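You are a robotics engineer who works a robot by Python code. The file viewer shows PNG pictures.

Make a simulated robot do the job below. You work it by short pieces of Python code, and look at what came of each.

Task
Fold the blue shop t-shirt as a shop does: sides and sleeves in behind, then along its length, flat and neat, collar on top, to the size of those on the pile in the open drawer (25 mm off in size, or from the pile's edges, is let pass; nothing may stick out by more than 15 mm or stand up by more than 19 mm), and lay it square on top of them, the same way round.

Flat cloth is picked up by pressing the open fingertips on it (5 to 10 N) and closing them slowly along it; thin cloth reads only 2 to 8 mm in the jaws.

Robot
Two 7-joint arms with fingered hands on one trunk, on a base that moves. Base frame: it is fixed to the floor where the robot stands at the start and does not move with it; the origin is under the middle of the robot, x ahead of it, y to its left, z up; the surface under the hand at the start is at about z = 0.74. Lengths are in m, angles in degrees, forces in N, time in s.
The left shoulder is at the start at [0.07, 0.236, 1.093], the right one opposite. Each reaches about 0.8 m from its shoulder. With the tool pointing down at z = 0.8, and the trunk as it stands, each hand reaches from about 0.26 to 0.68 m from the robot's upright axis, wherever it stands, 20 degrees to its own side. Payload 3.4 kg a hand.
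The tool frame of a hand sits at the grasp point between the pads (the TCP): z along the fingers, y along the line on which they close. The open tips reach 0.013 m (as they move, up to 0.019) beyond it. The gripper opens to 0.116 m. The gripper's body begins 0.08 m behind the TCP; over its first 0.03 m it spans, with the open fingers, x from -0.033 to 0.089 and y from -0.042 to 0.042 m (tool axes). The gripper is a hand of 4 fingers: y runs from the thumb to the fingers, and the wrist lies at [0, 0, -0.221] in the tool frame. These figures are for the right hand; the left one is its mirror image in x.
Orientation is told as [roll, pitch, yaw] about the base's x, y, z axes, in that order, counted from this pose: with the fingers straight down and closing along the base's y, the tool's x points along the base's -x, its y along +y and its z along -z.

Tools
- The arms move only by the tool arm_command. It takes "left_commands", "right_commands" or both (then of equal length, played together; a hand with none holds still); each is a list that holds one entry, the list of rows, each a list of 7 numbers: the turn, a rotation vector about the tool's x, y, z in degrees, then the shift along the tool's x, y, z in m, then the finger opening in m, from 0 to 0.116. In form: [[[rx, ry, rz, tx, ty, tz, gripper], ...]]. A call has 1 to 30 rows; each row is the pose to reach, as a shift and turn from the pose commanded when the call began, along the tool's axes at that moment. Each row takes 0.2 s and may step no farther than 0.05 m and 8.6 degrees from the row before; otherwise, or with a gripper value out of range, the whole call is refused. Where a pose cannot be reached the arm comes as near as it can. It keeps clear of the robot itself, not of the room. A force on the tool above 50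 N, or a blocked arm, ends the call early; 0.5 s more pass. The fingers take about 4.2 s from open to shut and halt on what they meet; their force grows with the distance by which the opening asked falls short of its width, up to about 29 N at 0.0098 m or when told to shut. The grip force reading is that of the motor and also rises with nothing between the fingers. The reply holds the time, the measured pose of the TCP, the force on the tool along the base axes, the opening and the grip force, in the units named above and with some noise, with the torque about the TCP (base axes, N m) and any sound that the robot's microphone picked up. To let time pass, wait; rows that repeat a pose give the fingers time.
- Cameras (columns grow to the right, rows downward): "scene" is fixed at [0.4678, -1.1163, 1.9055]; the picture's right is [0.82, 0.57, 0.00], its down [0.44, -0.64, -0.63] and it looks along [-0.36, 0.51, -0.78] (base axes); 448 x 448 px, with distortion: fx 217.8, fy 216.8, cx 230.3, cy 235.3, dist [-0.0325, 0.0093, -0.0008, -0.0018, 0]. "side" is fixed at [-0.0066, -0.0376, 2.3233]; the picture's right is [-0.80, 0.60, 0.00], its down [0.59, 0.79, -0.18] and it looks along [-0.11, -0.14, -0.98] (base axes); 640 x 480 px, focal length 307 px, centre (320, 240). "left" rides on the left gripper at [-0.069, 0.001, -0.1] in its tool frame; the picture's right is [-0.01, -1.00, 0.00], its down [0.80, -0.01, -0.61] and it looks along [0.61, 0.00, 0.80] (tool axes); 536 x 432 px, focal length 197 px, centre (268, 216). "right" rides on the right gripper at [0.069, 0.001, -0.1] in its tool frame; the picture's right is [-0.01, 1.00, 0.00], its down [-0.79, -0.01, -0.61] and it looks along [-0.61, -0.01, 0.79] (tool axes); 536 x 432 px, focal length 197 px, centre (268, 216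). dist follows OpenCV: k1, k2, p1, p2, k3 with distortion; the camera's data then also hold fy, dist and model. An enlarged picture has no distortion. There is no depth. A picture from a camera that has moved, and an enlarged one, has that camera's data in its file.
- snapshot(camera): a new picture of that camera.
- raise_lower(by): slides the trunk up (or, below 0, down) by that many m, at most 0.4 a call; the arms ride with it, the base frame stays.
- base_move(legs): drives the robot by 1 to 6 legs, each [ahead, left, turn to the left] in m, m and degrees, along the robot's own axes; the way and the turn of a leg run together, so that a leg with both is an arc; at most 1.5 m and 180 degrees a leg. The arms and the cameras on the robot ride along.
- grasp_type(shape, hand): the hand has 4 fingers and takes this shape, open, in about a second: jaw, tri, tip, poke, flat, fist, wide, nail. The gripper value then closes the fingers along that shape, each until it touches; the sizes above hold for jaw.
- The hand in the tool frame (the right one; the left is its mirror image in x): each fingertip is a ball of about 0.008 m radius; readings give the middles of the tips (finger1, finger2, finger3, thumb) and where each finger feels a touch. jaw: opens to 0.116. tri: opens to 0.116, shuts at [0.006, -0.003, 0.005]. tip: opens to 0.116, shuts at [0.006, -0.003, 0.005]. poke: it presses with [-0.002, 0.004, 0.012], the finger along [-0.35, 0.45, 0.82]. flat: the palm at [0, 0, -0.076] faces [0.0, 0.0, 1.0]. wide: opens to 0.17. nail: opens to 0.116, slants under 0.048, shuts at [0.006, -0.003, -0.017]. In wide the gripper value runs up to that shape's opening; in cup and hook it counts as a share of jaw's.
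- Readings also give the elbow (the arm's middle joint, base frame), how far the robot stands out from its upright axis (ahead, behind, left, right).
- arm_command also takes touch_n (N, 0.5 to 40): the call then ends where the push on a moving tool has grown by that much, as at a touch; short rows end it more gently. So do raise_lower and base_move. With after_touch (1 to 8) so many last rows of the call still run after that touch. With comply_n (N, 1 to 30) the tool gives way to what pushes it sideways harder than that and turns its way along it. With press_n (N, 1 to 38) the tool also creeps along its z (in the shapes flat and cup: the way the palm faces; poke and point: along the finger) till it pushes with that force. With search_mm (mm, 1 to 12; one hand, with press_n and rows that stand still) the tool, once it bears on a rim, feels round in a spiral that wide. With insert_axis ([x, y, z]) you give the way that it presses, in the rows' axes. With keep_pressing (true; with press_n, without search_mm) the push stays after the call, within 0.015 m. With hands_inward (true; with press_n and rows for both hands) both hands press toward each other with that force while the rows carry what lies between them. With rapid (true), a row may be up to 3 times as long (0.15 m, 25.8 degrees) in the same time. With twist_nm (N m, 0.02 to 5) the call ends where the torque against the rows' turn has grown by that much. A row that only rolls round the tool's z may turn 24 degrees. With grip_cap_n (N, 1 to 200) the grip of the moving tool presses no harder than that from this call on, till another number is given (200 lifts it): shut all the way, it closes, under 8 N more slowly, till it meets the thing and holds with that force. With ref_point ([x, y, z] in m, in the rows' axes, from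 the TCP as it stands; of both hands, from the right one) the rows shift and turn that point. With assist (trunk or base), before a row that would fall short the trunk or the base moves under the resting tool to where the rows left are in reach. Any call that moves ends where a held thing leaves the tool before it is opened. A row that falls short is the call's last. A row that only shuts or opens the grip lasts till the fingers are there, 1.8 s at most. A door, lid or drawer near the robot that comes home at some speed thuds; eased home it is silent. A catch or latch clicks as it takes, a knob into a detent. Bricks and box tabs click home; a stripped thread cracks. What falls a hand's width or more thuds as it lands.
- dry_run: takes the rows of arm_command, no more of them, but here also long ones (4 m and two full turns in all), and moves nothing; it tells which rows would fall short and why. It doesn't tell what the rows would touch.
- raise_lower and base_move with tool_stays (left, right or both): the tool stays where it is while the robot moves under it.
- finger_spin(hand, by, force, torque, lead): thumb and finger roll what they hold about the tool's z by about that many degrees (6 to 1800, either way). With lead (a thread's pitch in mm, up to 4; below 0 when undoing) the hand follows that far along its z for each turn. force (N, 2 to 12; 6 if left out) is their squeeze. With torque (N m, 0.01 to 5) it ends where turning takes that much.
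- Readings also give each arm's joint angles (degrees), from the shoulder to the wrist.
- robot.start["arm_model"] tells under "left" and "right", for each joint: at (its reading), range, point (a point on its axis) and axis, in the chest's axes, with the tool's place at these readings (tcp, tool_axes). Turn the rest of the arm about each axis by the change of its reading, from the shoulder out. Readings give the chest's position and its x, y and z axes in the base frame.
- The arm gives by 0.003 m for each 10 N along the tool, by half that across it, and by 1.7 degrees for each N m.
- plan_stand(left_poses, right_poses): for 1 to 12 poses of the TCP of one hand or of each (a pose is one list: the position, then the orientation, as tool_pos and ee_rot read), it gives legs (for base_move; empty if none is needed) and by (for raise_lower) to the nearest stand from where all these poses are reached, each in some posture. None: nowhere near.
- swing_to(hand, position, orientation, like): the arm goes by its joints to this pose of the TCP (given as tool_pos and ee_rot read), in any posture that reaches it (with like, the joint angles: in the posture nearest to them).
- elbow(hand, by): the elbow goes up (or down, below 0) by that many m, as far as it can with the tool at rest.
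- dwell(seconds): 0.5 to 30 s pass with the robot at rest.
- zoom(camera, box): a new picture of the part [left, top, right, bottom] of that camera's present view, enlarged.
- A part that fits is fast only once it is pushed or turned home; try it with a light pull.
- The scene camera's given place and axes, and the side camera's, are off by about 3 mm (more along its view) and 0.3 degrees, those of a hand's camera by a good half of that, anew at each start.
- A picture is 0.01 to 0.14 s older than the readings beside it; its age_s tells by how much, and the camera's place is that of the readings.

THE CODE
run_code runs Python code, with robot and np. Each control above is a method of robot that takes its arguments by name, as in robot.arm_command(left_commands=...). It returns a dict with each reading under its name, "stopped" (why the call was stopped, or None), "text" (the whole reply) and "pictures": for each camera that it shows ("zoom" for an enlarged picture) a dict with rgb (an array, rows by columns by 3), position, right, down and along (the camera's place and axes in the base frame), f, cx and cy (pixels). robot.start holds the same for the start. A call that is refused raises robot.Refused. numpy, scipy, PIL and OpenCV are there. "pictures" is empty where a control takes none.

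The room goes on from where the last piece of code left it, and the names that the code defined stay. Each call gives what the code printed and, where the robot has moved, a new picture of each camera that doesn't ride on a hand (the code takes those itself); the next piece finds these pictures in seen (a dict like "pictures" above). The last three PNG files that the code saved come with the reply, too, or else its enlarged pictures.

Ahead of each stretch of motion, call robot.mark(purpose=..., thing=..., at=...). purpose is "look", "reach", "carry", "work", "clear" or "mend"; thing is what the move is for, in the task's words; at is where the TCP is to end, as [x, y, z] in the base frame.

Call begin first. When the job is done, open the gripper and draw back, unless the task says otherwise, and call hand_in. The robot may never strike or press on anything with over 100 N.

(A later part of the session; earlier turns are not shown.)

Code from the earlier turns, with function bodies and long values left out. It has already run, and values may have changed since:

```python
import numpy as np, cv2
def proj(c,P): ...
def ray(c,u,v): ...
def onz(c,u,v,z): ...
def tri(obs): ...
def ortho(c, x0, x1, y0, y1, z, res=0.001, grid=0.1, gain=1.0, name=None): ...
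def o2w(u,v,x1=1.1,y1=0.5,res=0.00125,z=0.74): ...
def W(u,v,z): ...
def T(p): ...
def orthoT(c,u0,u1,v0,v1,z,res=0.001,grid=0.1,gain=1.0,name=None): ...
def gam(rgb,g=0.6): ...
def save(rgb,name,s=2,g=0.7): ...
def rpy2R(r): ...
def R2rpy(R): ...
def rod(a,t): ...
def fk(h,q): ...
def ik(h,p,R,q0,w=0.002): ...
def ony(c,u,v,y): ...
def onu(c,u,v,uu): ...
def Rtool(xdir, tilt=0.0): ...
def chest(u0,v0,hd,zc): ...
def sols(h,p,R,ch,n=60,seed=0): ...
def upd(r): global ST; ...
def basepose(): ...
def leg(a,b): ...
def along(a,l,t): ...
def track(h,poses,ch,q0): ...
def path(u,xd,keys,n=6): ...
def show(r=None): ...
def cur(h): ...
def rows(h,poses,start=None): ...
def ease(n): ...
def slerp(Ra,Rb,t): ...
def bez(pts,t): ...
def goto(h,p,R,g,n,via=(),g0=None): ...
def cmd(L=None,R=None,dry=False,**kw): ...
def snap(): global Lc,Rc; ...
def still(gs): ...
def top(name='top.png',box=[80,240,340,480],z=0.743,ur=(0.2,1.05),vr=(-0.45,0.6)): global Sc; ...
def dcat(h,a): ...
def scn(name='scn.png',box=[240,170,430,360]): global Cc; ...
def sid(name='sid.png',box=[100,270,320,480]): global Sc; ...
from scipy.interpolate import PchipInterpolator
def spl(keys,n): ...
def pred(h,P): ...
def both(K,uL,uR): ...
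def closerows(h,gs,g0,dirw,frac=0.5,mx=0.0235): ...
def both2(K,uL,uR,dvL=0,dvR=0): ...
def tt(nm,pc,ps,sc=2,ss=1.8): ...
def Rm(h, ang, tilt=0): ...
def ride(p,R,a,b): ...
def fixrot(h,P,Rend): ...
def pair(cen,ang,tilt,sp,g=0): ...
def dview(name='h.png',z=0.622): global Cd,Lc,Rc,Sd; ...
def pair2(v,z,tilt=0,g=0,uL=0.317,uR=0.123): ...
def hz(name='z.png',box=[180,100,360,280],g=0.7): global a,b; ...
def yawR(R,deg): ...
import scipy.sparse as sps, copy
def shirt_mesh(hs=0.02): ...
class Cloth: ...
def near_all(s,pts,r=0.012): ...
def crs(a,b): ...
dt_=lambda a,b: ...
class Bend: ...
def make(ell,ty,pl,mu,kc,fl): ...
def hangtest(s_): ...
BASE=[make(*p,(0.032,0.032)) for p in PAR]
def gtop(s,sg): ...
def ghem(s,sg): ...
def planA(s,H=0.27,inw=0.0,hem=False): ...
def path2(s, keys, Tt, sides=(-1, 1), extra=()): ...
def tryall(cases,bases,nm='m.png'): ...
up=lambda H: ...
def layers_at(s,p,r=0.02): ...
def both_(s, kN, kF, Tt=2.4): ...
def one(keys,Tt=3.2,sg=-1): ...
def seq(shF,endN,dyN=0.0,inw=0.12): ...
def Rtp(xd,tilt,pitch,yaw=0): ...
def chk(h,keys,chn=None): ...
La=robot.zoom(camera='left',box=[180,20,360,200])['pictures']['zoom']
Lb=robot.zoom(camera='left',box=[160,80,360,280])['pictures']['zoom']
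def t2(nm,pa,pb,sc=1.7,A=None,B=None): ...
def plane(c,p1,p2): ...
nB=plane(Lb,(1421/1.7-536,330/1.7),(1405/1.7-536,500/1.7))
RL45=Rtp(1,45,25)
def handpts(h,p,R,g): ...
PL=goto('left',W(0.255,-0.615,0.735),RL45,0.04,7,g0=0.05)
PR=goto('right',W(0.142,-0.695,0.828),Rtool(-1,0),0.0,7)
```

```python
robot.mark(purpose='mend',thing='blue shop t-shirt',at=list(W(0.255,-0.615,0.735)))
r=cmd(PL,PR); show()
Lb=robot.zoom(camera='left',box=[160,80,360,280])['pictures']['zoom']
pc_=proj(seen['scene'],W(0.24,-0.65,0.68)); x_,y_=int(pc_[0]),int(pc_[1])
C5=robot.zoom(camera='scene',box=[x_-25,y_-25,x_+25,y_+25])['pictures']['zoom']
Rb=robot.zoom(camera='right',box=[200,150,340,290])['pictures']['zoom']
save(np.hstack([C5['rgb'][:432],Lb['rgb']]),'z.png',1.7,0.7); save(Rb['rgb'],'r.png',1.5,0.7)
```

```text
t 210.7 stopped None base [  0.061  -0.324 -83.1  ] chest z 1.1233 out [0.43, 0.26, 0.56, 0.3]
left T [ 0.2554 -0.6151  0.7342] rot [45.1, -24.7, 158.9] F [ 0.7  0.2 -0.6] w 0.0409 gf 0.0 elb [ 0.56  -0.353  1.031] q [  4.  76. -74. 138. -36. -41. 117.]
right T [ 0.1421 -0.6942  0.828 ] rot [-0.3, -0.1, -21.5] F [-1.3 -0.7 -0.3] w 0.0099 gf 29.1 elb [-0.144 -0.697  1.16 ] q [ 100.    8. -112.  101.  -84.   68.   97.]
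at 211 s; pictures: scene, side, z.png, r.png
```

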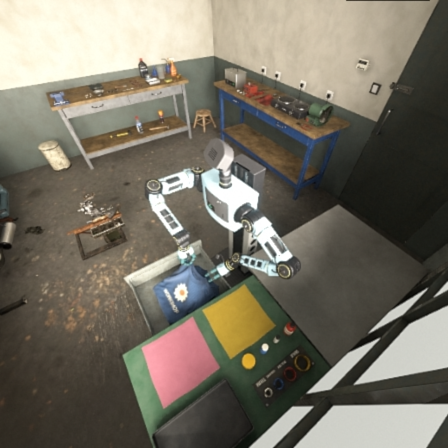

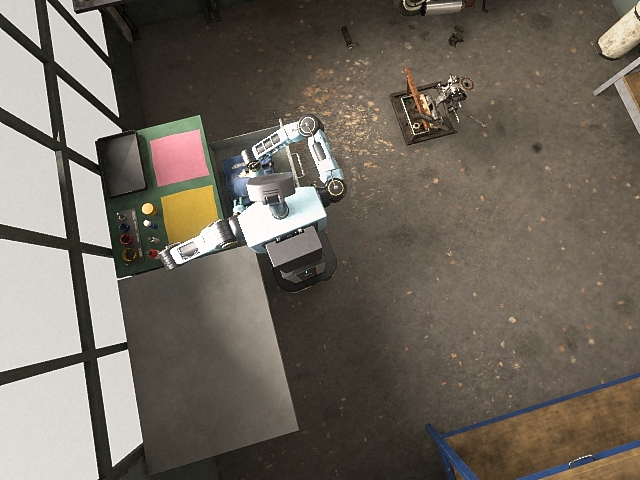

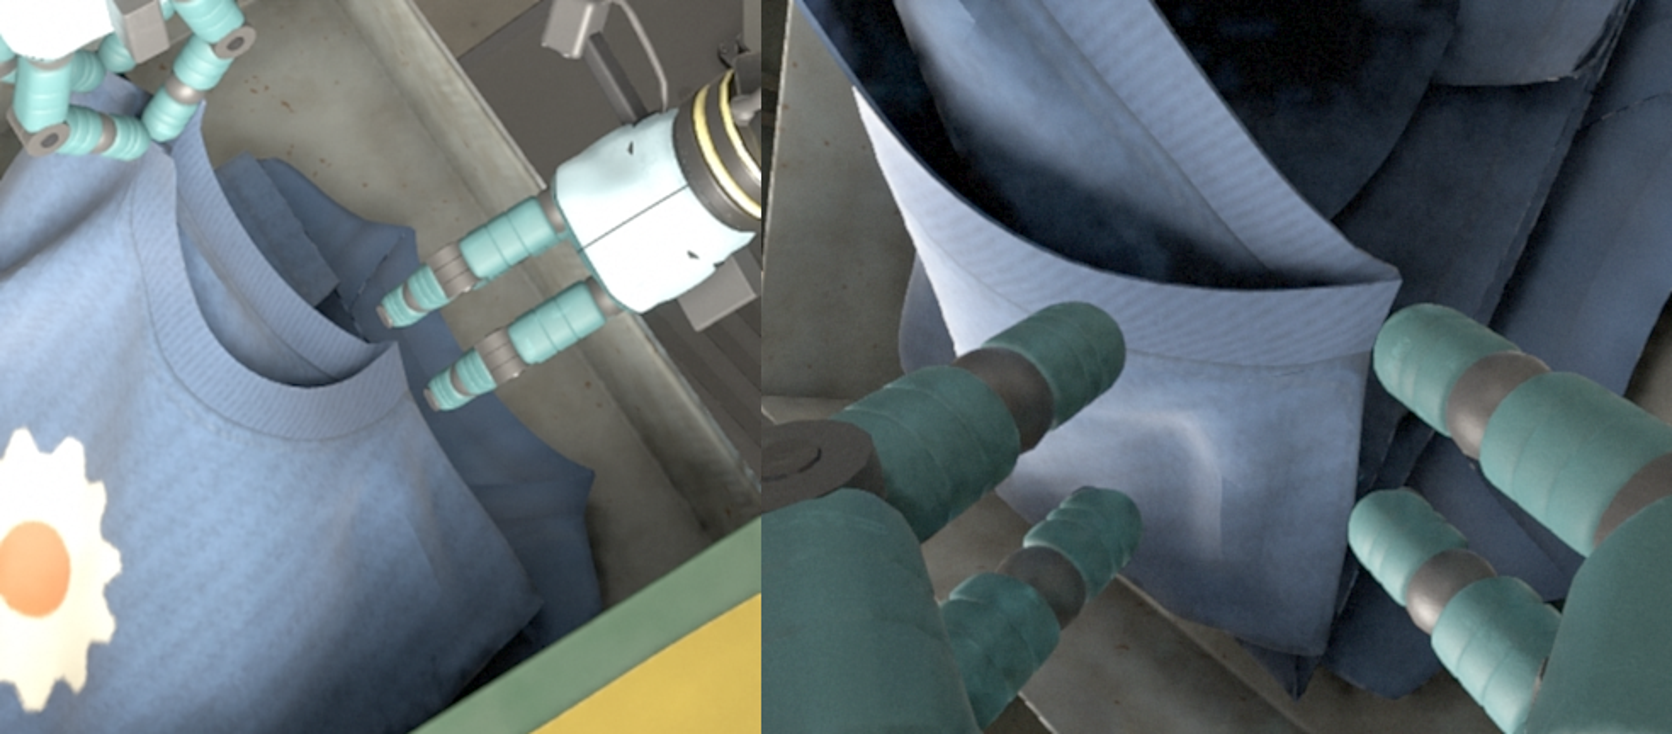

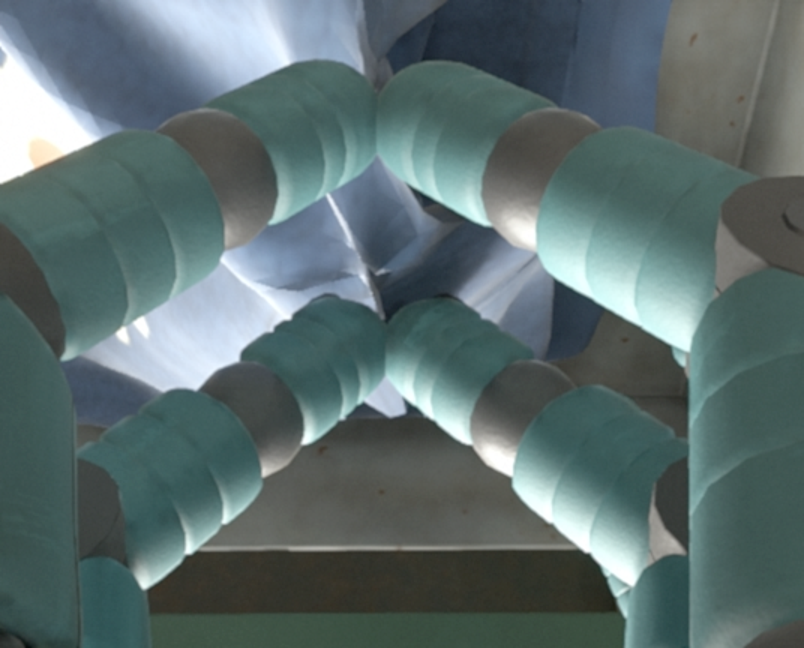

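```python
def t3(nm,pa,pb,sc=1.7):
    p,e=tri([(C5,pa[0]/sc,pa[1]/sc),(Lb,pb[0]/sc-448,pb[1]/sc)]); print(nm,np.round(T(p),4),np.round(e,4)); return p
tip_=t3('tip',(398,343),(1399,277)); jn_=t3('junction',(410,396),(1368,352)); in_=t3('inner',(343,380),(1283,291)); co_=t3('corner',(540,603),(1326,652))
t3('fingertip outer upper',(440,395),(1100,525)); print(handpts('left',*cur('left'),0.041)['tip+'])
```

```text
tip [ 0.2198 -0.6348  0.6748] [0.0009 0.0009]
junction [ 0.239  -0.6412  0.6652] [0.001 0.001]
inner [ 0.2289 -0.6621  0.6826] [0.0022 0.0022]
corner [ 0.3344 -0.6368  0.6329] [0.0006 0.0006]
fingertip outer upper [ 0.2815 -0.6435  0.7369] [0.0008 0.0008]
[0.28, -0.639, 0.741]
at 211 s; pictures: none, as the robot has not moved
```

```python
robot.mark(purpose='mend',thing='blue shop t-shirt',at=list(W(0.246,-0.675,0.673)))
PL=goto('left',W(0.247,-0.640,0.676),RL45,0.046,8,via=[W(0.252,-0.637,0.722),W(0.248,-0.639,0.705)],g0=0.041)
for k in PL[2::2]: hp=handpts('left',k[0],k[1],0.046); print(hp['kn-'],hp['tip-'],hp['tip-b'])
r=cmd(PL,None,touch_n=6); show()
Lb=robot.zoom(camera='left',box=[160,80,360,280])['pictures']['zoom']
C5=robot.zoom(camera='scene',box=[x_-25,y_-25,x_+25,y_+25])['pictures']['zoom']
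save(np.hstack([C5['rgb'][:432],Lb['rgb']]),'z.png',1.7,0.7)
```

```text
[0.272, -0.55, 0.699] [0.258, -0.613, 0.689] [0.224, -0.613, 0.705]
[0.269, -0.557, 0.681] [0.255, -0.619, 0.671] [0.221, -0.62, 0.687]
[0.267, -0.559, 0.662] [0.254, -0.621, 0.652] [0.219, -0.621, 0.668]
t 214.0 stopped None base [  0.061  -0.324 -83.1  ] chest z 1.1226 out [0.43, 0.26, 0.54, 0.3]
left T [ 0.2462 -0.6394  0.6763] rot [44.7, -25.3, 159.1] F [ 0.4  0.3 -0.3] w 0.0459 gf 0.0 elb [ 0.539 -0.364  0.984] q [  7.  65. -75. 124. -36. -37. 118.]
right T [ 0.1421 -0.6942  0.828 ] rot [-0.3, -0.1, -21.5] F [-1.2 -0.4 -0.4] w 0.0099 gf 29.1 elb [-0.144 -0.697  1.16 ] q [ 100.    8. -112.  101.  -84.   68.   97.]
at 214 s; pictures: scene, side, z.png
```

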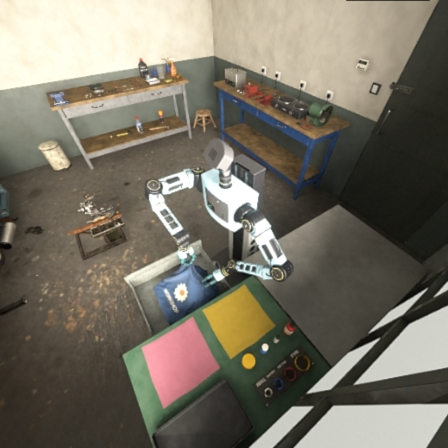

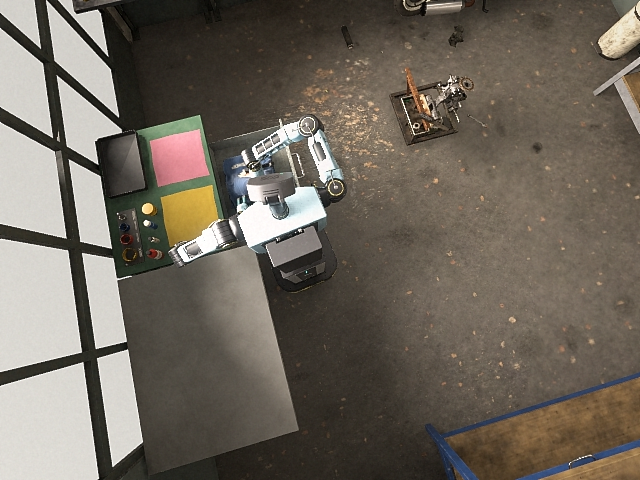

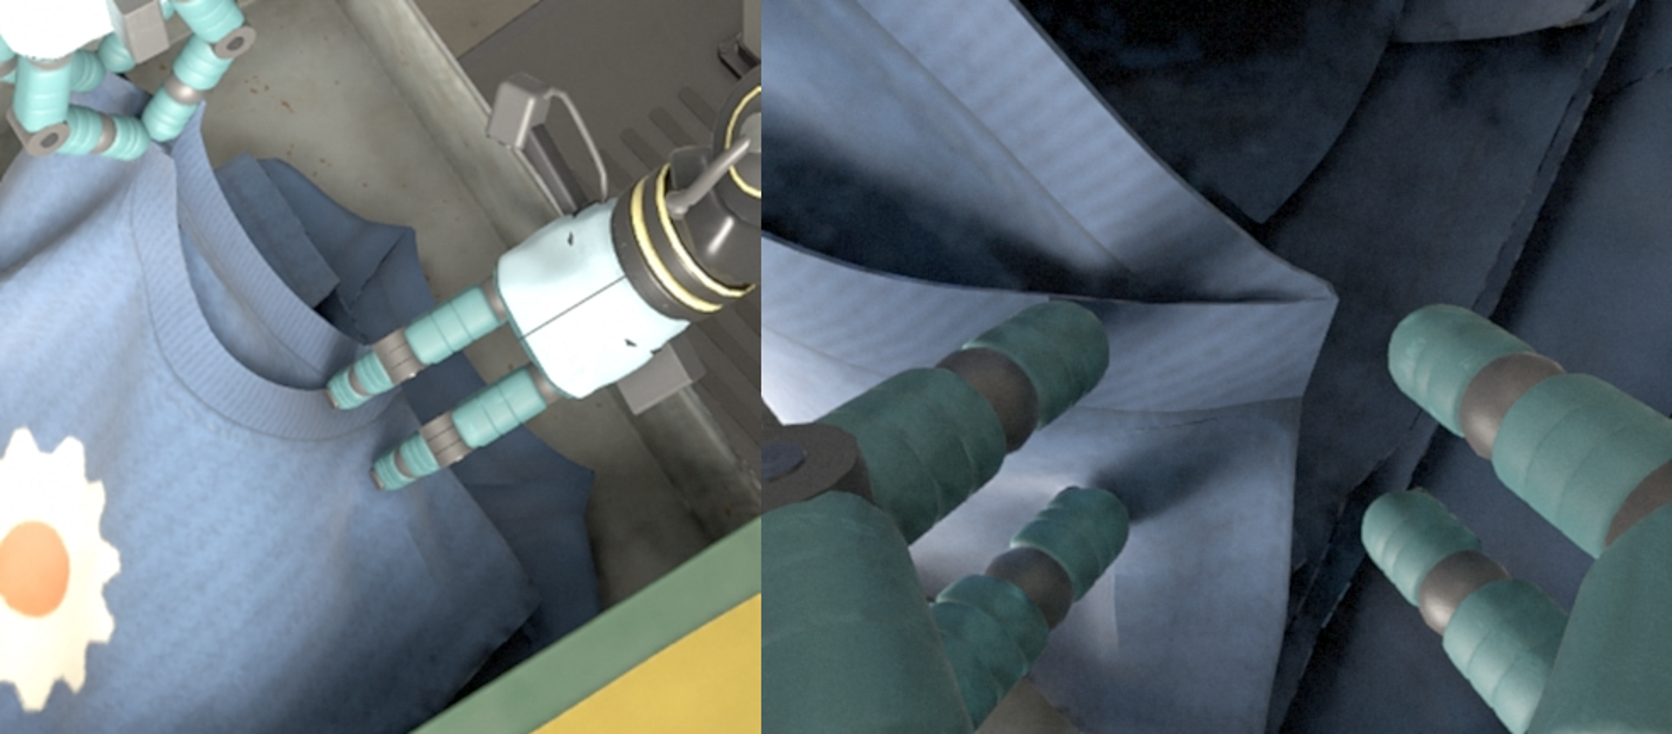

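```python
PL=goto('left',W(0.247,-0.674,0.674),RL45,0.046,6)
r=cmd(PL,None); show()
Lb=robot.zoom(camera='left',box=[160,80,360,280])['pictures']['zoom']
C5=robot.zoom(camera='scene',box=[x_-25,y_-25,x_+25,y_+25])['pictures']['zoom']
save(np.hstack([C5['rgb'][:432],Lb['rgb']]),'z.png',1.5,0.7)
```

```text
t 215.6 stopped None base [  0.061  -0.324 -83.1  ] chest z 1.1226 out [0.43, 0.26, 0.53, 0.3]
left T [ 0.2472 -0.6745  0.6736] rot [45.0, -24.9, 158.5] F [ 0.4  0.4 -0.7] w 0.0459 gf 0.1 elb [ 0.534 -0.38   0.975] q [ 12.  62. -74. 120. -29. -34. 112.]
right T [ 0.1421 -0.6942  0.828 ] rot [-0.3, -0.1, -21.5] F [-1.2 -0.5 -0.6] w 0.0099 gf 29.3 elb [-0.144 -0.697  1.16 ] q [ 100.    8. -112.  101.  -84.   68.   97.]
at 216 s; pictures: scene, side, z.png
```

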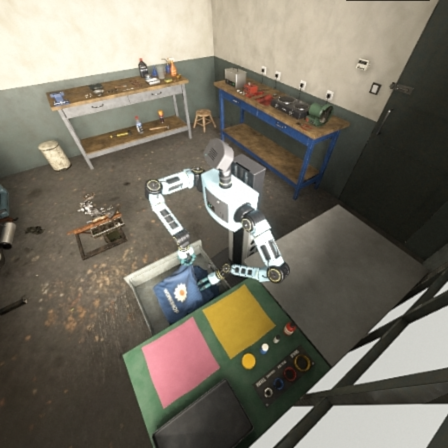

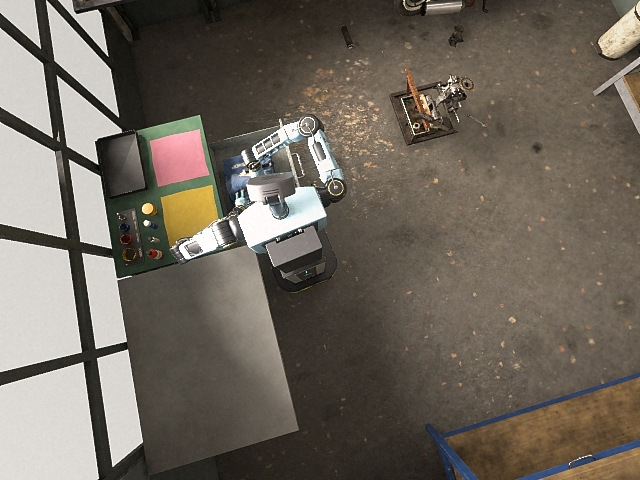

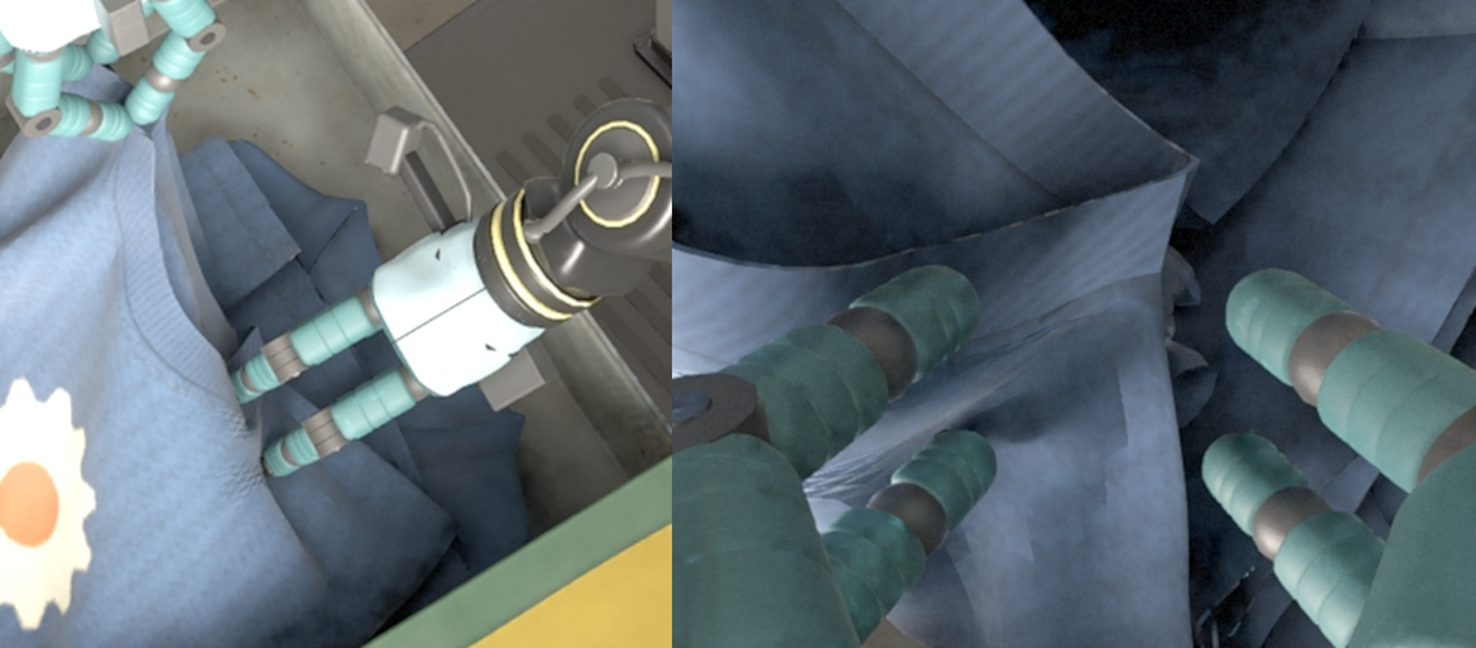

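```python
tip_=t3('tip',(253,327),(1195,160),1.5); co_=t3('corner',(455,525),(1192,640),1.5)
print(handpts('left',*cur('left'),0.046))
Lw=robot.zoom(camera='left',box=[240,130,340,300])['pictures']['zoom']; save(Lw['rgb'],'l.png',1.8,0.5)
Rb=robot.zoom(camera='right',box=[230,150,350,270])['pictures']['zoom']; save(Rb['rgb'],'r.png',1.3,0.7)
```

```text
tip [ 0.2009 -0.6776  0.6656] [0.0003 0.0003]
corner [ 0.3156 -0.6506  0.6207] [0.0103 0.0103]
{'tip+': [0.272, -0.7, 0.682], 'tip-': [0.254, -0.656, 0.643], 'tip+b': [0.238, -0.7, 0.698], 'tip-b': [0.219, -0.656, 0.659], 'kn+': [0.306, -0.685, 0.736], 'kn-': [0.268, -0.593, 0.653], 'kn+b': [0.257, -0.685, 0.759], 'kn-b': [0.219, -0.593, 0.675], 'cam': [0.196, -0.604, 0.776], 'box': [0.33, -0.597, 0.721], 'wrist': [0.314, -0.518, 0.815]}
at 216 s; pictures: l.png, r.png
```

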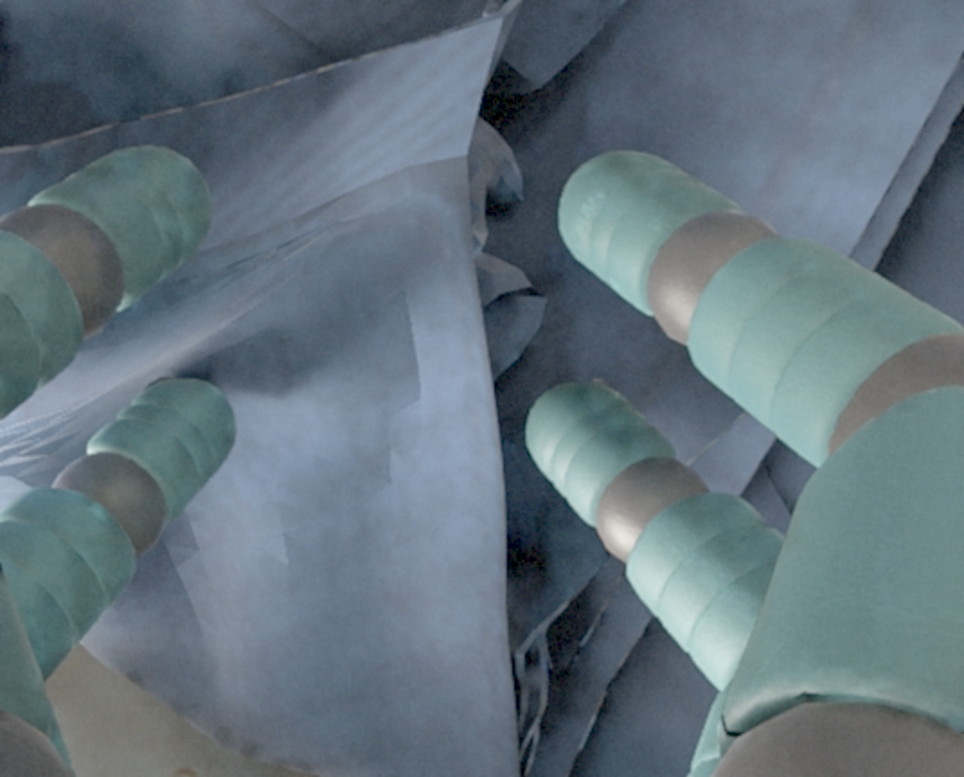

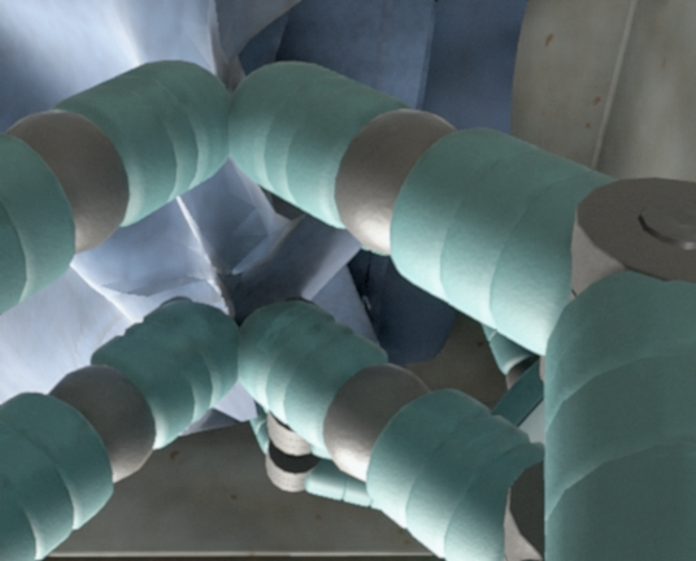

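```python
RL48=Rtp(1,48,25)
def bytip(tp,R,g): return (W(*tp)-R@np.array([0.019,-(g/2+0.008),0.005]),R,g)
tp0=np.array([0.2535,-0.656,0.643]); tp1=np.array([0.250,-0.630,0.641]); n=9
PL=[bytip(tp0+(tp1-tp0)*min(1,(i+1)/6),slerp(RL45,RL48,(i+1)/n),0.046+0.044*(i+1)/n) for i in range(n)]
print(handpts('left',*PL[5])); print(handpts('left',*PL[-1]))
PR=goto('right',W(0.146,-0.696,0.838),Rtool(-1,0),0.0,n)
robot.mark(purpose='mend',thing='blue shop t-shirt',at=list(PL[-1][0]))
r=cmd(PL,PR); show()
def two(box=[140,80,400,300]):
    global Lb,C5
    Lb=robot.zoom(camera='left',box=box)['pictures']['zoom']
    C5=robot.zoom(camera='scene',box=[x_-25,y_-25,x_+25,y_+25])['pictures']['zoom']
    save(np.hstack([C5['rgb'][:432],Lb['rgb']]),'z.png',1.5,0.7)
two()
```

```text
{'tip+': [0.278, -0.692, 0.702], 'tip-': [0.25, -0.63, 0.641], 'tip+b': [0.244, -0.692, 0.718], 'tip-b': [0.216, -0.63, 0.657], 'kn+': [0.31, -0.671, 0.751], 'kn-': [0.264, -0.571, 0.653], 'kn+b': [0.261, -0.671, 0.773], 'kn-b': [0.216, -0.571, 0.676], 'cam': [0.196, -0.584, 0.782], 'box': [0.33, -0.577, 0.727], 'wrist': [0.312, -0.496, 0.819]}
{'tip+': [0.283, -0.701, 0.712], 'tip-': [0.25, -0.63, 0.641], 'tip+b': [0.249, -0.701, 0.728], 'tip-b': [0.216, -0.63, 0.657], 'kn+': [0.314, -0.677, 0.759], 'kn-': [0.265, -0.572, 0.654], 'kn+b': [0.265, -0.677, 0.782], 'kn-b': [0.216, -0.572, 0.677], 'cam': [0.198, -0.587, 0.786], 'box': [0.332, -0.58, 0.731], 'wrist': [0.313, -0.498, 0.822]}
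t 217.9 stopped None base [  0.061  -0.324 -83.1  ] chest z 1.1226 out [0.43, 0.26, 0.54, 0.3]
left T [ 0.2503 -0.6615  0.6884] rot [48.2, -25.0, 158.5] F [-0.2  0.3 -0.9] w 0.0884 gf 0.1 elb [ 0.538 -0.366  0.982] q [  7.  64. -72. 123. -38. -37. 118.]
right T [ 0.1456 -0.6967  0.8386] rot [0.1, -0.2, -21.1] F [-0.2 -0.2  0.1] w 0.0099 gf 28.7 elb [-0.144 -0.697  1.164] q [ 101.    8. -111.  100.  -82.   69.   96.]
at 218 s; pictures: scene, side, z.png
```

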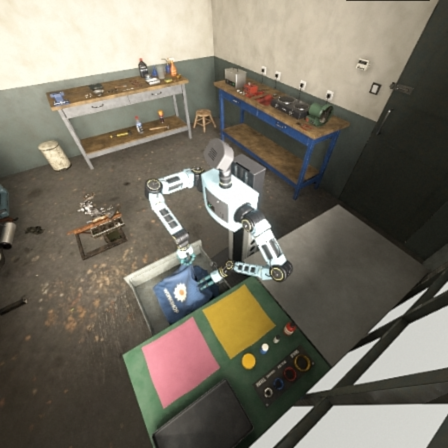

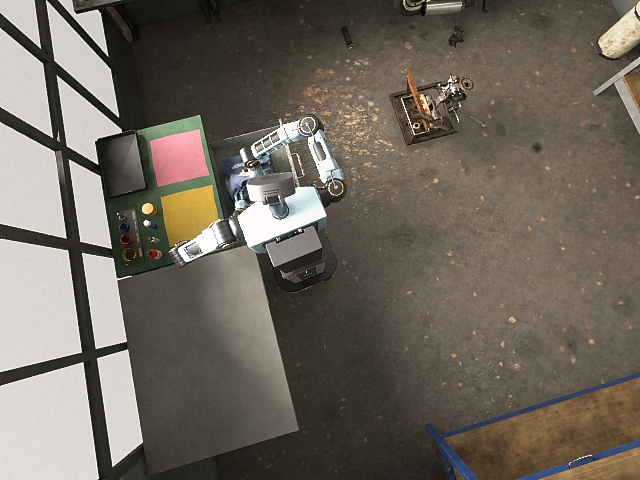

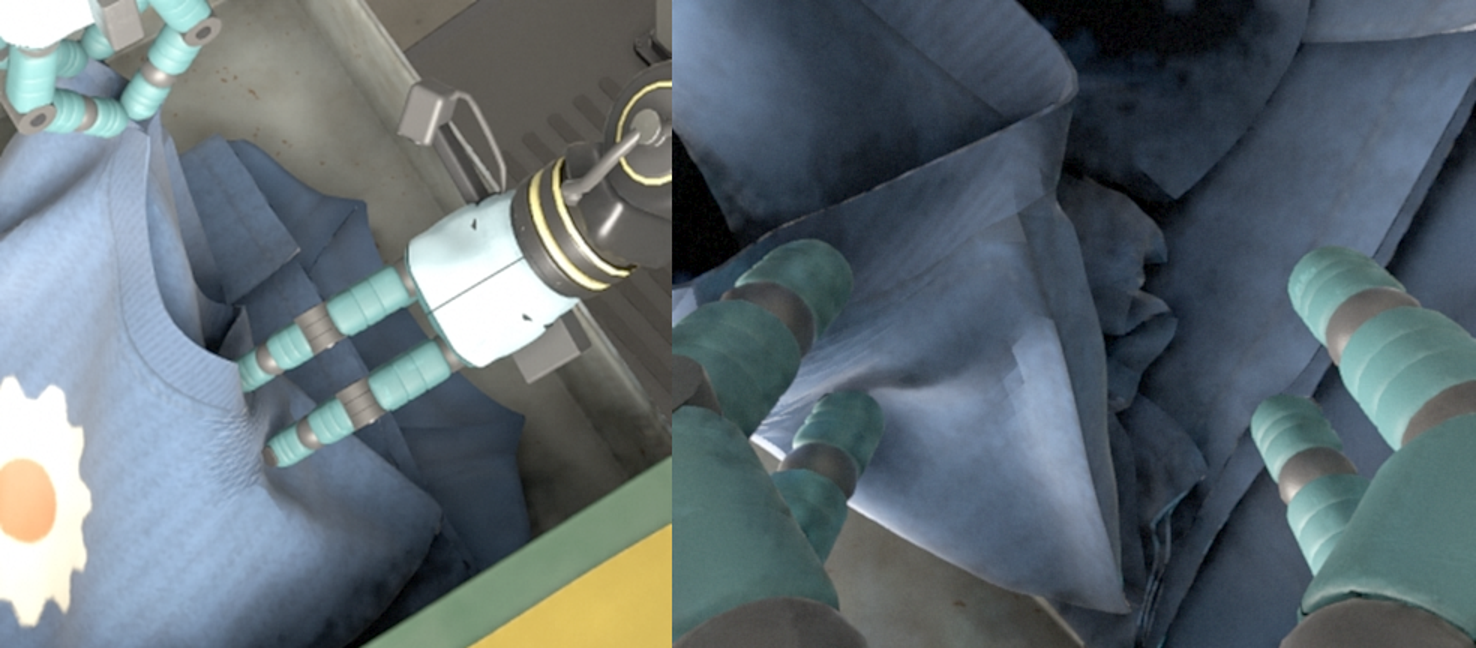

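```python
for pit,yw in ((35,20),(38,25),(45,10)):
    R_=Rtp(1,48,pit,yw); k=bytip((0.256,-0.620,0.643),R_,0.09); print(pit,yw,handpts('left',*k))
    k2_=bytip((0.262,-0.658,0.643),R_,0.09); hp=handpts('left',*k2_)
    print('   clear',[round(hp[t][2]-(0.665-1.52*(hp[t][0]-0.239)-0.87*(hp[t][1]+0.641)),3) for t in ('tip+','tip+b','tip-','tip-b')])
    chk('left',[k[:2],k2_[:2]])
```

```text
35 20 {'tip+': [0.323, -0.671, 0.708], 'tip-': [0.256, -0.62, 0.643], 'tip+b': [0.293, -0.682, 0.729], 'tip-b': [0.227, -0.631, 0.665], 'kn+': [0.35, -0.635, 0.748], 'kn-': [0.252, -0.56, 0.653], 'kn+b': [0.309, -0.651, 0.779], 'kn-b': [0.211, -0.575, 0.684], 'cam': [0.217, -0.589, 0.795], 'box': [0.329, -0.54, 0.718], 'wrist': [0.299, -0.463, 0.81]}
   clear [0.121, 0.086, -0.002, -0.033]
left [ 0.275 -0.647  0.689] err 0.0000 [ -2.  62. -69. 123. -49. -50. 141.] [ 0.53 -0.34  0.97]
left [ 0.281 -0.685  0.689] err 0.0000 [  3.  60. -67. 120. -43. -46. 138.] [ 0.53 -0.36  0.96]
38 25 {'tip+': [0.33, -0.664, 0.705], 'tip-': [0.256, -0.62, 0.643], 'tip+b': [0.303, -0.676, 0.728], 'tip-b': [0.229, -0.633, 0.666], 'kn+': [0.356, -0.625, 0.744], 'kn-': [0.248, -0.56, 0.652], 'kn+b': [0.318, -0.643, 0.777], 'kn-b': [0.209, -0.578, 0.686], 'cam': [0.221, -0.589, 0.797], 'box': [0.325, -0.532, 0.713], 'wrist': [0.293, -0.457, 0.805]}
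   clear [0.134, 0.106, -0.002, -0.031]
left [ 0.28  -0.644  0.688] err 0.0000 [ -4.  60. -69. 122. -52. -53. 147.] [ 0.53 -0.34  0.96]
left [ 0.286 -0.682  0.688] err 0.0000 [  1.  59. -67. 119. -46. -50. 144.] [ 0.52 -0.36  0.96]
45 10 {'tip+': [0.323, -0.68, 0.699], 'tip-': [0.256, -0.62, 0.643], 'tip+b': [0.297, -0.685, 0.726], 'tip-b': [0.23, -0.625, 0.67], 'kn+': [0.363, -0.649, 0.732], 'kn-': [0.264, -0.56, 0.65], 'kn+b': [0.326, -0.655, 0.77], 'kn-b': [0.227, -0.567, 0.688], 'cam': [0.249, -0.578, 0.798], 'box': [0.353, -0.552, 0.7], 'wrist': [0.352, -0.468, 0.791]}
   clear [0.104, 0.087, -0.002, -0.019]
left [ 0.278 -0.648  0.687] err 0.0000 [  0.  68. -71. 118. -70. -34. 168.] [ 0.55 -0.35  0.99]
left [ 0.284 -0.686  0.687] err 0.0000 [  5.  66. -69. 114. -65. -29. 166.] [ 0.54 -0.36  0.99]
at 218 s; pictures: none, as the robot has not moved
```

```python
RLg=Rtp(1,47,35,20); n=8
tp0=np.array([0.250,-0.630,0.641]); tp1=np.array([0.252,-0.626,0.644])
PL=[bytip(tp0+(tp1-tp0)*t,slerp(RL48,RLg,t),0.09) for t in ease(n)]
print(cmd(PL,None,dry=True)['text'][:200])
robot.mark(purpose='mend',thing='blue shop t-shirt',at=list(PL[-1][0]))
r=cmd(PL,None); show(); two()
```

```text
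every row is in reach
left fingertips at the last pose, as now bent (base frame): [[0.019, -0.746, 0.729], [0.051, -0.747, 0.707], [0.008, -0.674, 0.644], [-0.023, -0.674, 0.665]]
t 219.9 stopped None base [  0.061  -0.324 -83.1  ] chest z 1.1218 out [0.43, 0.26, 0.53, 0.3]
left T [ 0.2715 -0.6535  0.6894] rot [47.1, -34.9, 178.7] F [-0.1  0.4 -0.2] w 0.0884 gf 0.1 elb [ 0.529 -0.349  0.968] q [ -1.  62. -69. 124. -47. -49. 140.]
right T [ 0.1455 -0.6967  0.8386] rot [0.1, -0.2, -21.1] F [-0.2 -0.4  0.2] w 0.0092 gf 29.2 elb [-0.144 -0.697  1.163] q [ 101.    8. -110.  100.  -82.   69.   96.]
at 220 s; pictures: scene, side, z.png
```

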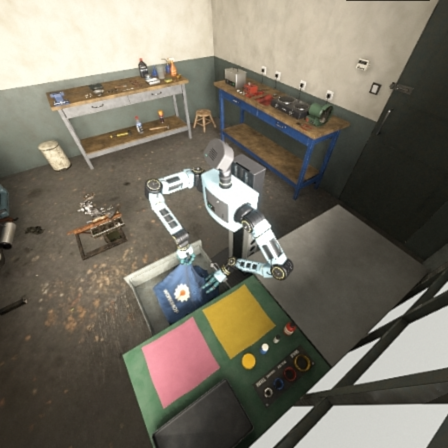

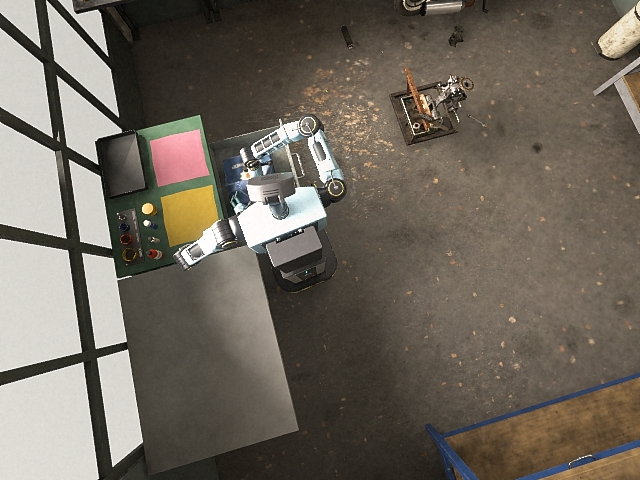

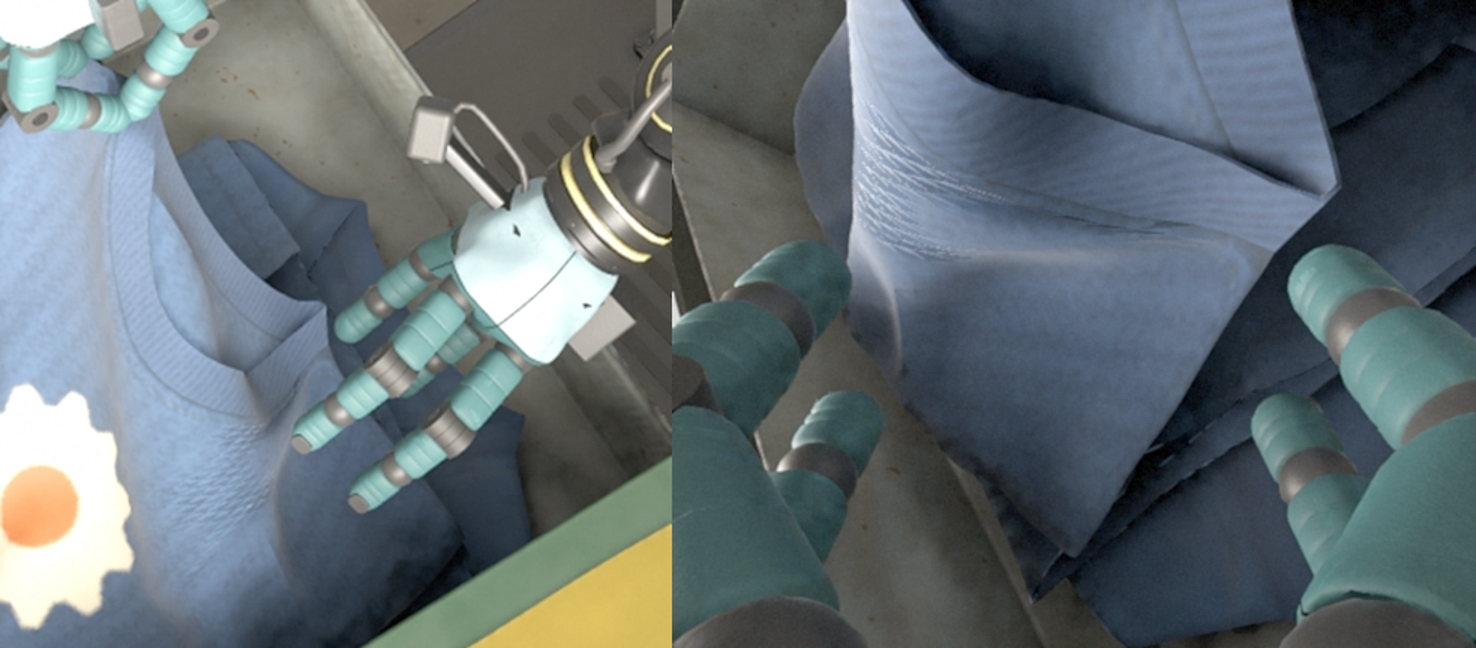

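```python
tip_=t3('tip',(324,305),(1336,190),1.5); jn_=t3('junction',(329,345),(1277,248),1.5); t3('inner',(246,372),(978,82),1.5); co_=t3('corner',(457,545),(1075,555),1.5)
print(handpts('left',*cur('left'),0.088))
```

```text
tip [ 0.2137 -0.6458  0.6744] [0.0008 0.0008]
junction [ 0.2273 -0.6521  0.6624] [0.0007 0.0007]
inner [ 0.2429 -0.6985  0.7132] [0.0008 0.0008]
corner [ 0.3333 -0.6455  0.6279] [0.0019 0.0019]
{'tip+': [0.318, -0.678, 0.707], 'tip-': [0.253, -0.626, 0.644], 'tip+b': [0.289, -0.689, 0.729], 'tip-b': [0.224, -0.637, 0.666], 'kn+': [0.347, -0.643, 0.748], 'kn-': [0.25, -0.566, 0.655], 'kn+b': [0.305, -0.658, 0.779], 'kn-b': [0.208, -0.582, 0.686], 'cam': [0.214, -0.597, 0.797], 'box': [0.327, -0.548, 0.719], 'wrist': [0.297, -0.472, 0.813]}
at 220 s; pictures: none, as the robot has not moved
```

```python
ks=[(0.253,-0.626,0.644),(0.238,-0.632,0.641),(0.232,-0.648,0.6405),(0.233,-0.666,0.642),(0.237,-0.672,0.656)]
K=PchipInterpolator(np.linspace(0,1,len(ks)),np.array(ks))(ease(11))
PL=[bytip(k,RLg,0.09) for k in K]
robot.mark(purpose='mend',thing='blue shop t-shirt',at=list(PL[-1][0]))
r=cmd(PL,None); show(); two()
```

```text
t 222.6 stopped None base [  0.061  -0.324 -83.1  ] chest z 1.1218 out [0.44, 0.26, 0.52, 0.3]
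left T [ 0.2559 -0.6998  0.7015] rot [47.1, -34.9, 178.8] F [-0.1  0.2 -0.7] w 0.0884 gf 0.1 elb [ 0.516 -0.369  0.95 ] q [  5.  56. -67. 122. -36. -49. 130.]
right T [ 0.1456 -0.6967  0.8386] rot [0.1, -0.2, -21.1] F [-0.3 -0.4  0.1] w 0.0092 gf 28.8 elb [-0.144 -0.697  1.163] q [ 101.    8. -110.  100.  -82.   69.   96.]
at 223 s; pictures: scene, side, z.png
```

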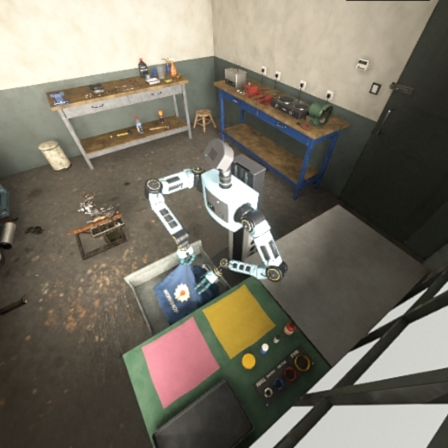

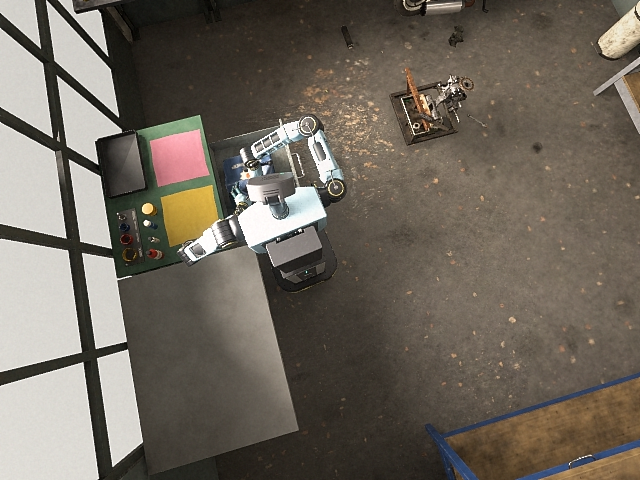

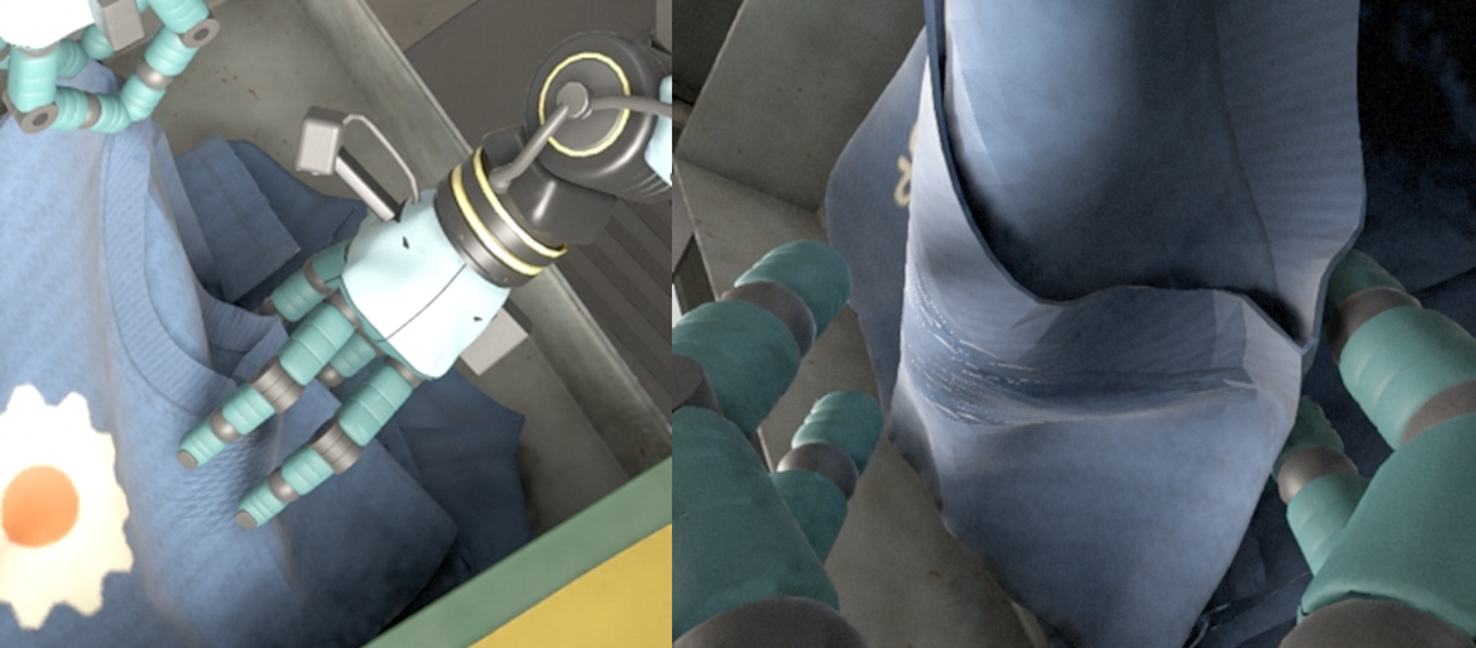

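```python
p0_,R0_=cur('left'); p1_=W(0.259,-0.701,0.717); n=17
PL=[(p0_+(p1_-p0_)*min(1,(i+1)/12),RLg,max(0,0.088-0.0056*(i+1))) for i in range(n)]+[(p1_,RLg,0.0)]*2
robot.mark(purpose='mend',thing='blue shop t-shirt',at=list(p1_))
r=cmd(PL,None); show(); print(r['left_fingertips']); two()
```

```text
t 226.9 stopped None base [  0.061  -0.324 -83.1  ] chest z 1.1215 out [0.43, 0.26, 0.53, 0.3]
left T [ 0.2593 -0.7007  0.7166] rot [46.5, -35.3, 179.1] F [-0.3  0.4 -0.8] w 0.0132 gf 29.5 elb [ 0.525 -0.372  0.96 ] q [  7.  59. -68. 125. -33. -50. 130.]
right T [ 0.1456 -0.6967  0.8386] rot [0.1, -0.2, -21.1] F [-0.2  0.   0.2] w 0.0092 gf 28.4 elb [-0.144 -0.696  1.163] q [ 101.    8. -110.  100.  -82.   69.   96.]
[[-0.0188, 0.0051, 0.0008], [0.0195, 0.007, 0.002], [0.0189, -0.0083, 0.0015], [-0.0188, -0.0105, 0.0015]]
at 227 s; pictures: scene, side, z.png
```

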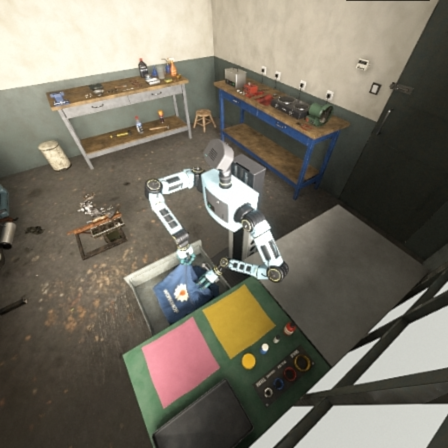

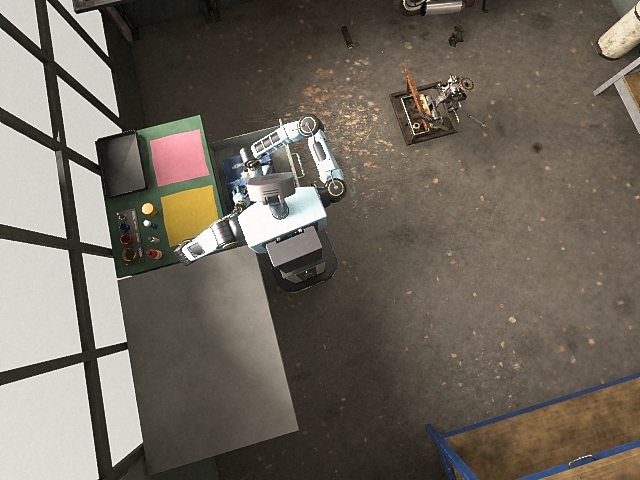

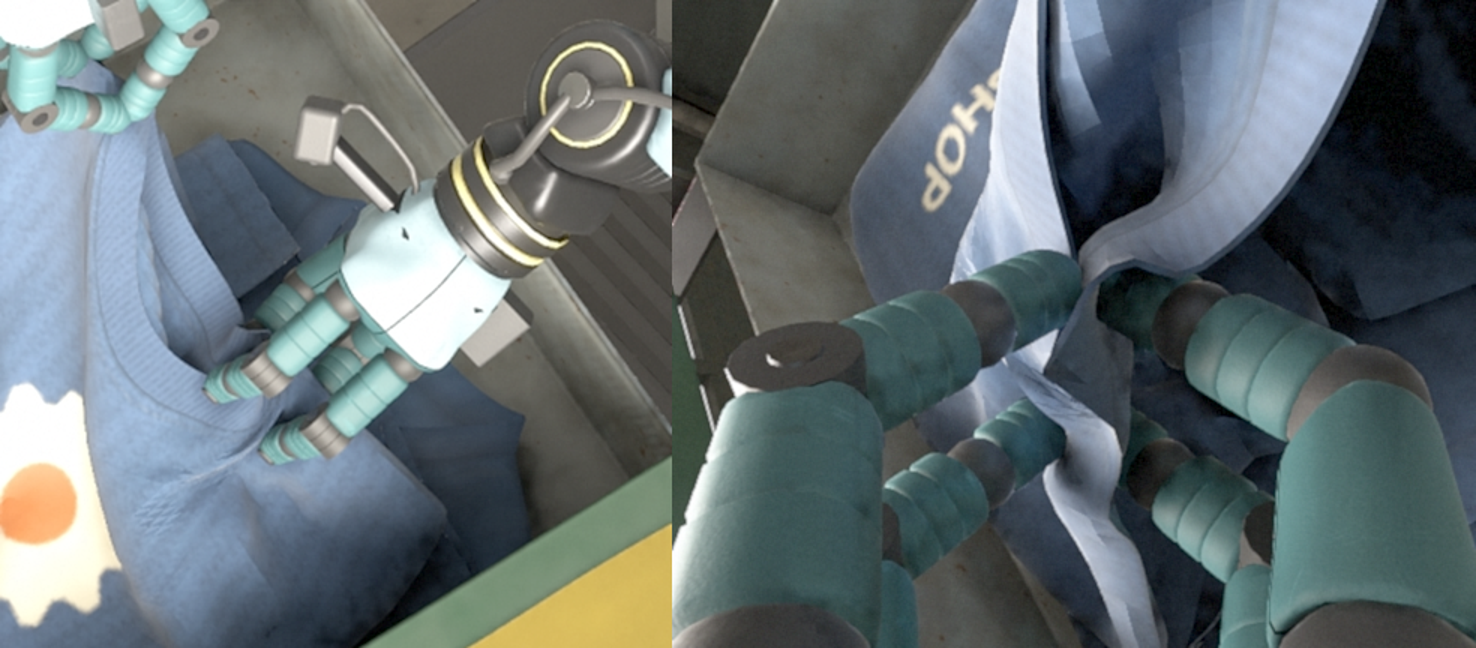

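```python
def mv(s,kN,kF,Tt):
    # absolute offsets (inward, dy, h) from the home places
    s.move([(s.gN,[np.array([k[0],k[1],k[2]])-s.oN for k in kN]),(s.gF,[np.array([-k[0],k[1],k[2]])-s.oF for k in kF])],Tt)
    s.oN=np.array(kN[-1],float); s.oF=np.array(kF[-1],float)*[-1,1,1]
NOW=[]
for b_ in BASE:
    s_=copy.deepcopy(b_); s_.gN=gtop(s_,-1); s_.gF=s_.grab([(0.072,0.958),(0.106,0.945)]); s_.oN=np.zeros(3); s_.oF=np.zeros(3)
    mv(s_,[(0.005,-0.05,0.09),(0.005,-0.06,0.17),(0.025,-0.075,0.205)],[(0.02,-0.015,0.005),(0.06,-0.03,0.025),(0.05,-0.07,0.075)],2.0); NOW.append(s_)
def fig(iF,iN,hF=0.145):
    kF=[(0.78*iF,-0.075,hF),(iF,-0.05,hF-0.03),(0.92*iF,-0.02,0.05),(0.48*iF,-0.005,0.02),(0,0,0.008),(0,0,0.008),(0,0,0.008),(0,0,0.006)]
    kN=[(0.0,-0.09,0.205),(0.0,-0.09,0.20),(0.02,-0.08,0.175),(0.07,-0.07,0.145),(iN,-0.05,0.115),(0.95*iN,-0.02,0.05),(0.5*iN,-0.005,0.02),(0,0,0.006)]
    return lambda s:mv(s,kN,kF,5.0)
tryall([('115',fig(0.115,0.11)),('90',fig(0.09,0.09)),('75',fig(0.075,0.075,0.16))],NOW)
```

```text
115 -139..138 -137..134 -136..132 -137..133 y -0.929..-0.589 ztop med 17 max 48 13
115 -142..118 -135..136 -136..139 -137..133 y -0.928..-0.591 ztop med 19 max 54 25
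90 -139..138 -137..134 -143..137 -137..134 y -0.933..-0.588 ztop med 16 max 48 37
90 -142..132 -136..142 -136..142 -135..135 y -0.930..-0.592 ztop med 13 max 54 50
75 -139..144 -137..134 -142..139 -137..133 y -0.934..-0.589 ztop med 13 max 48 63
75 -141..131 -136..140 -139..141 -135..135 y -0.930..-0.591 ztop med 15 max 49 77
at 227 s; pictures: m.png
```

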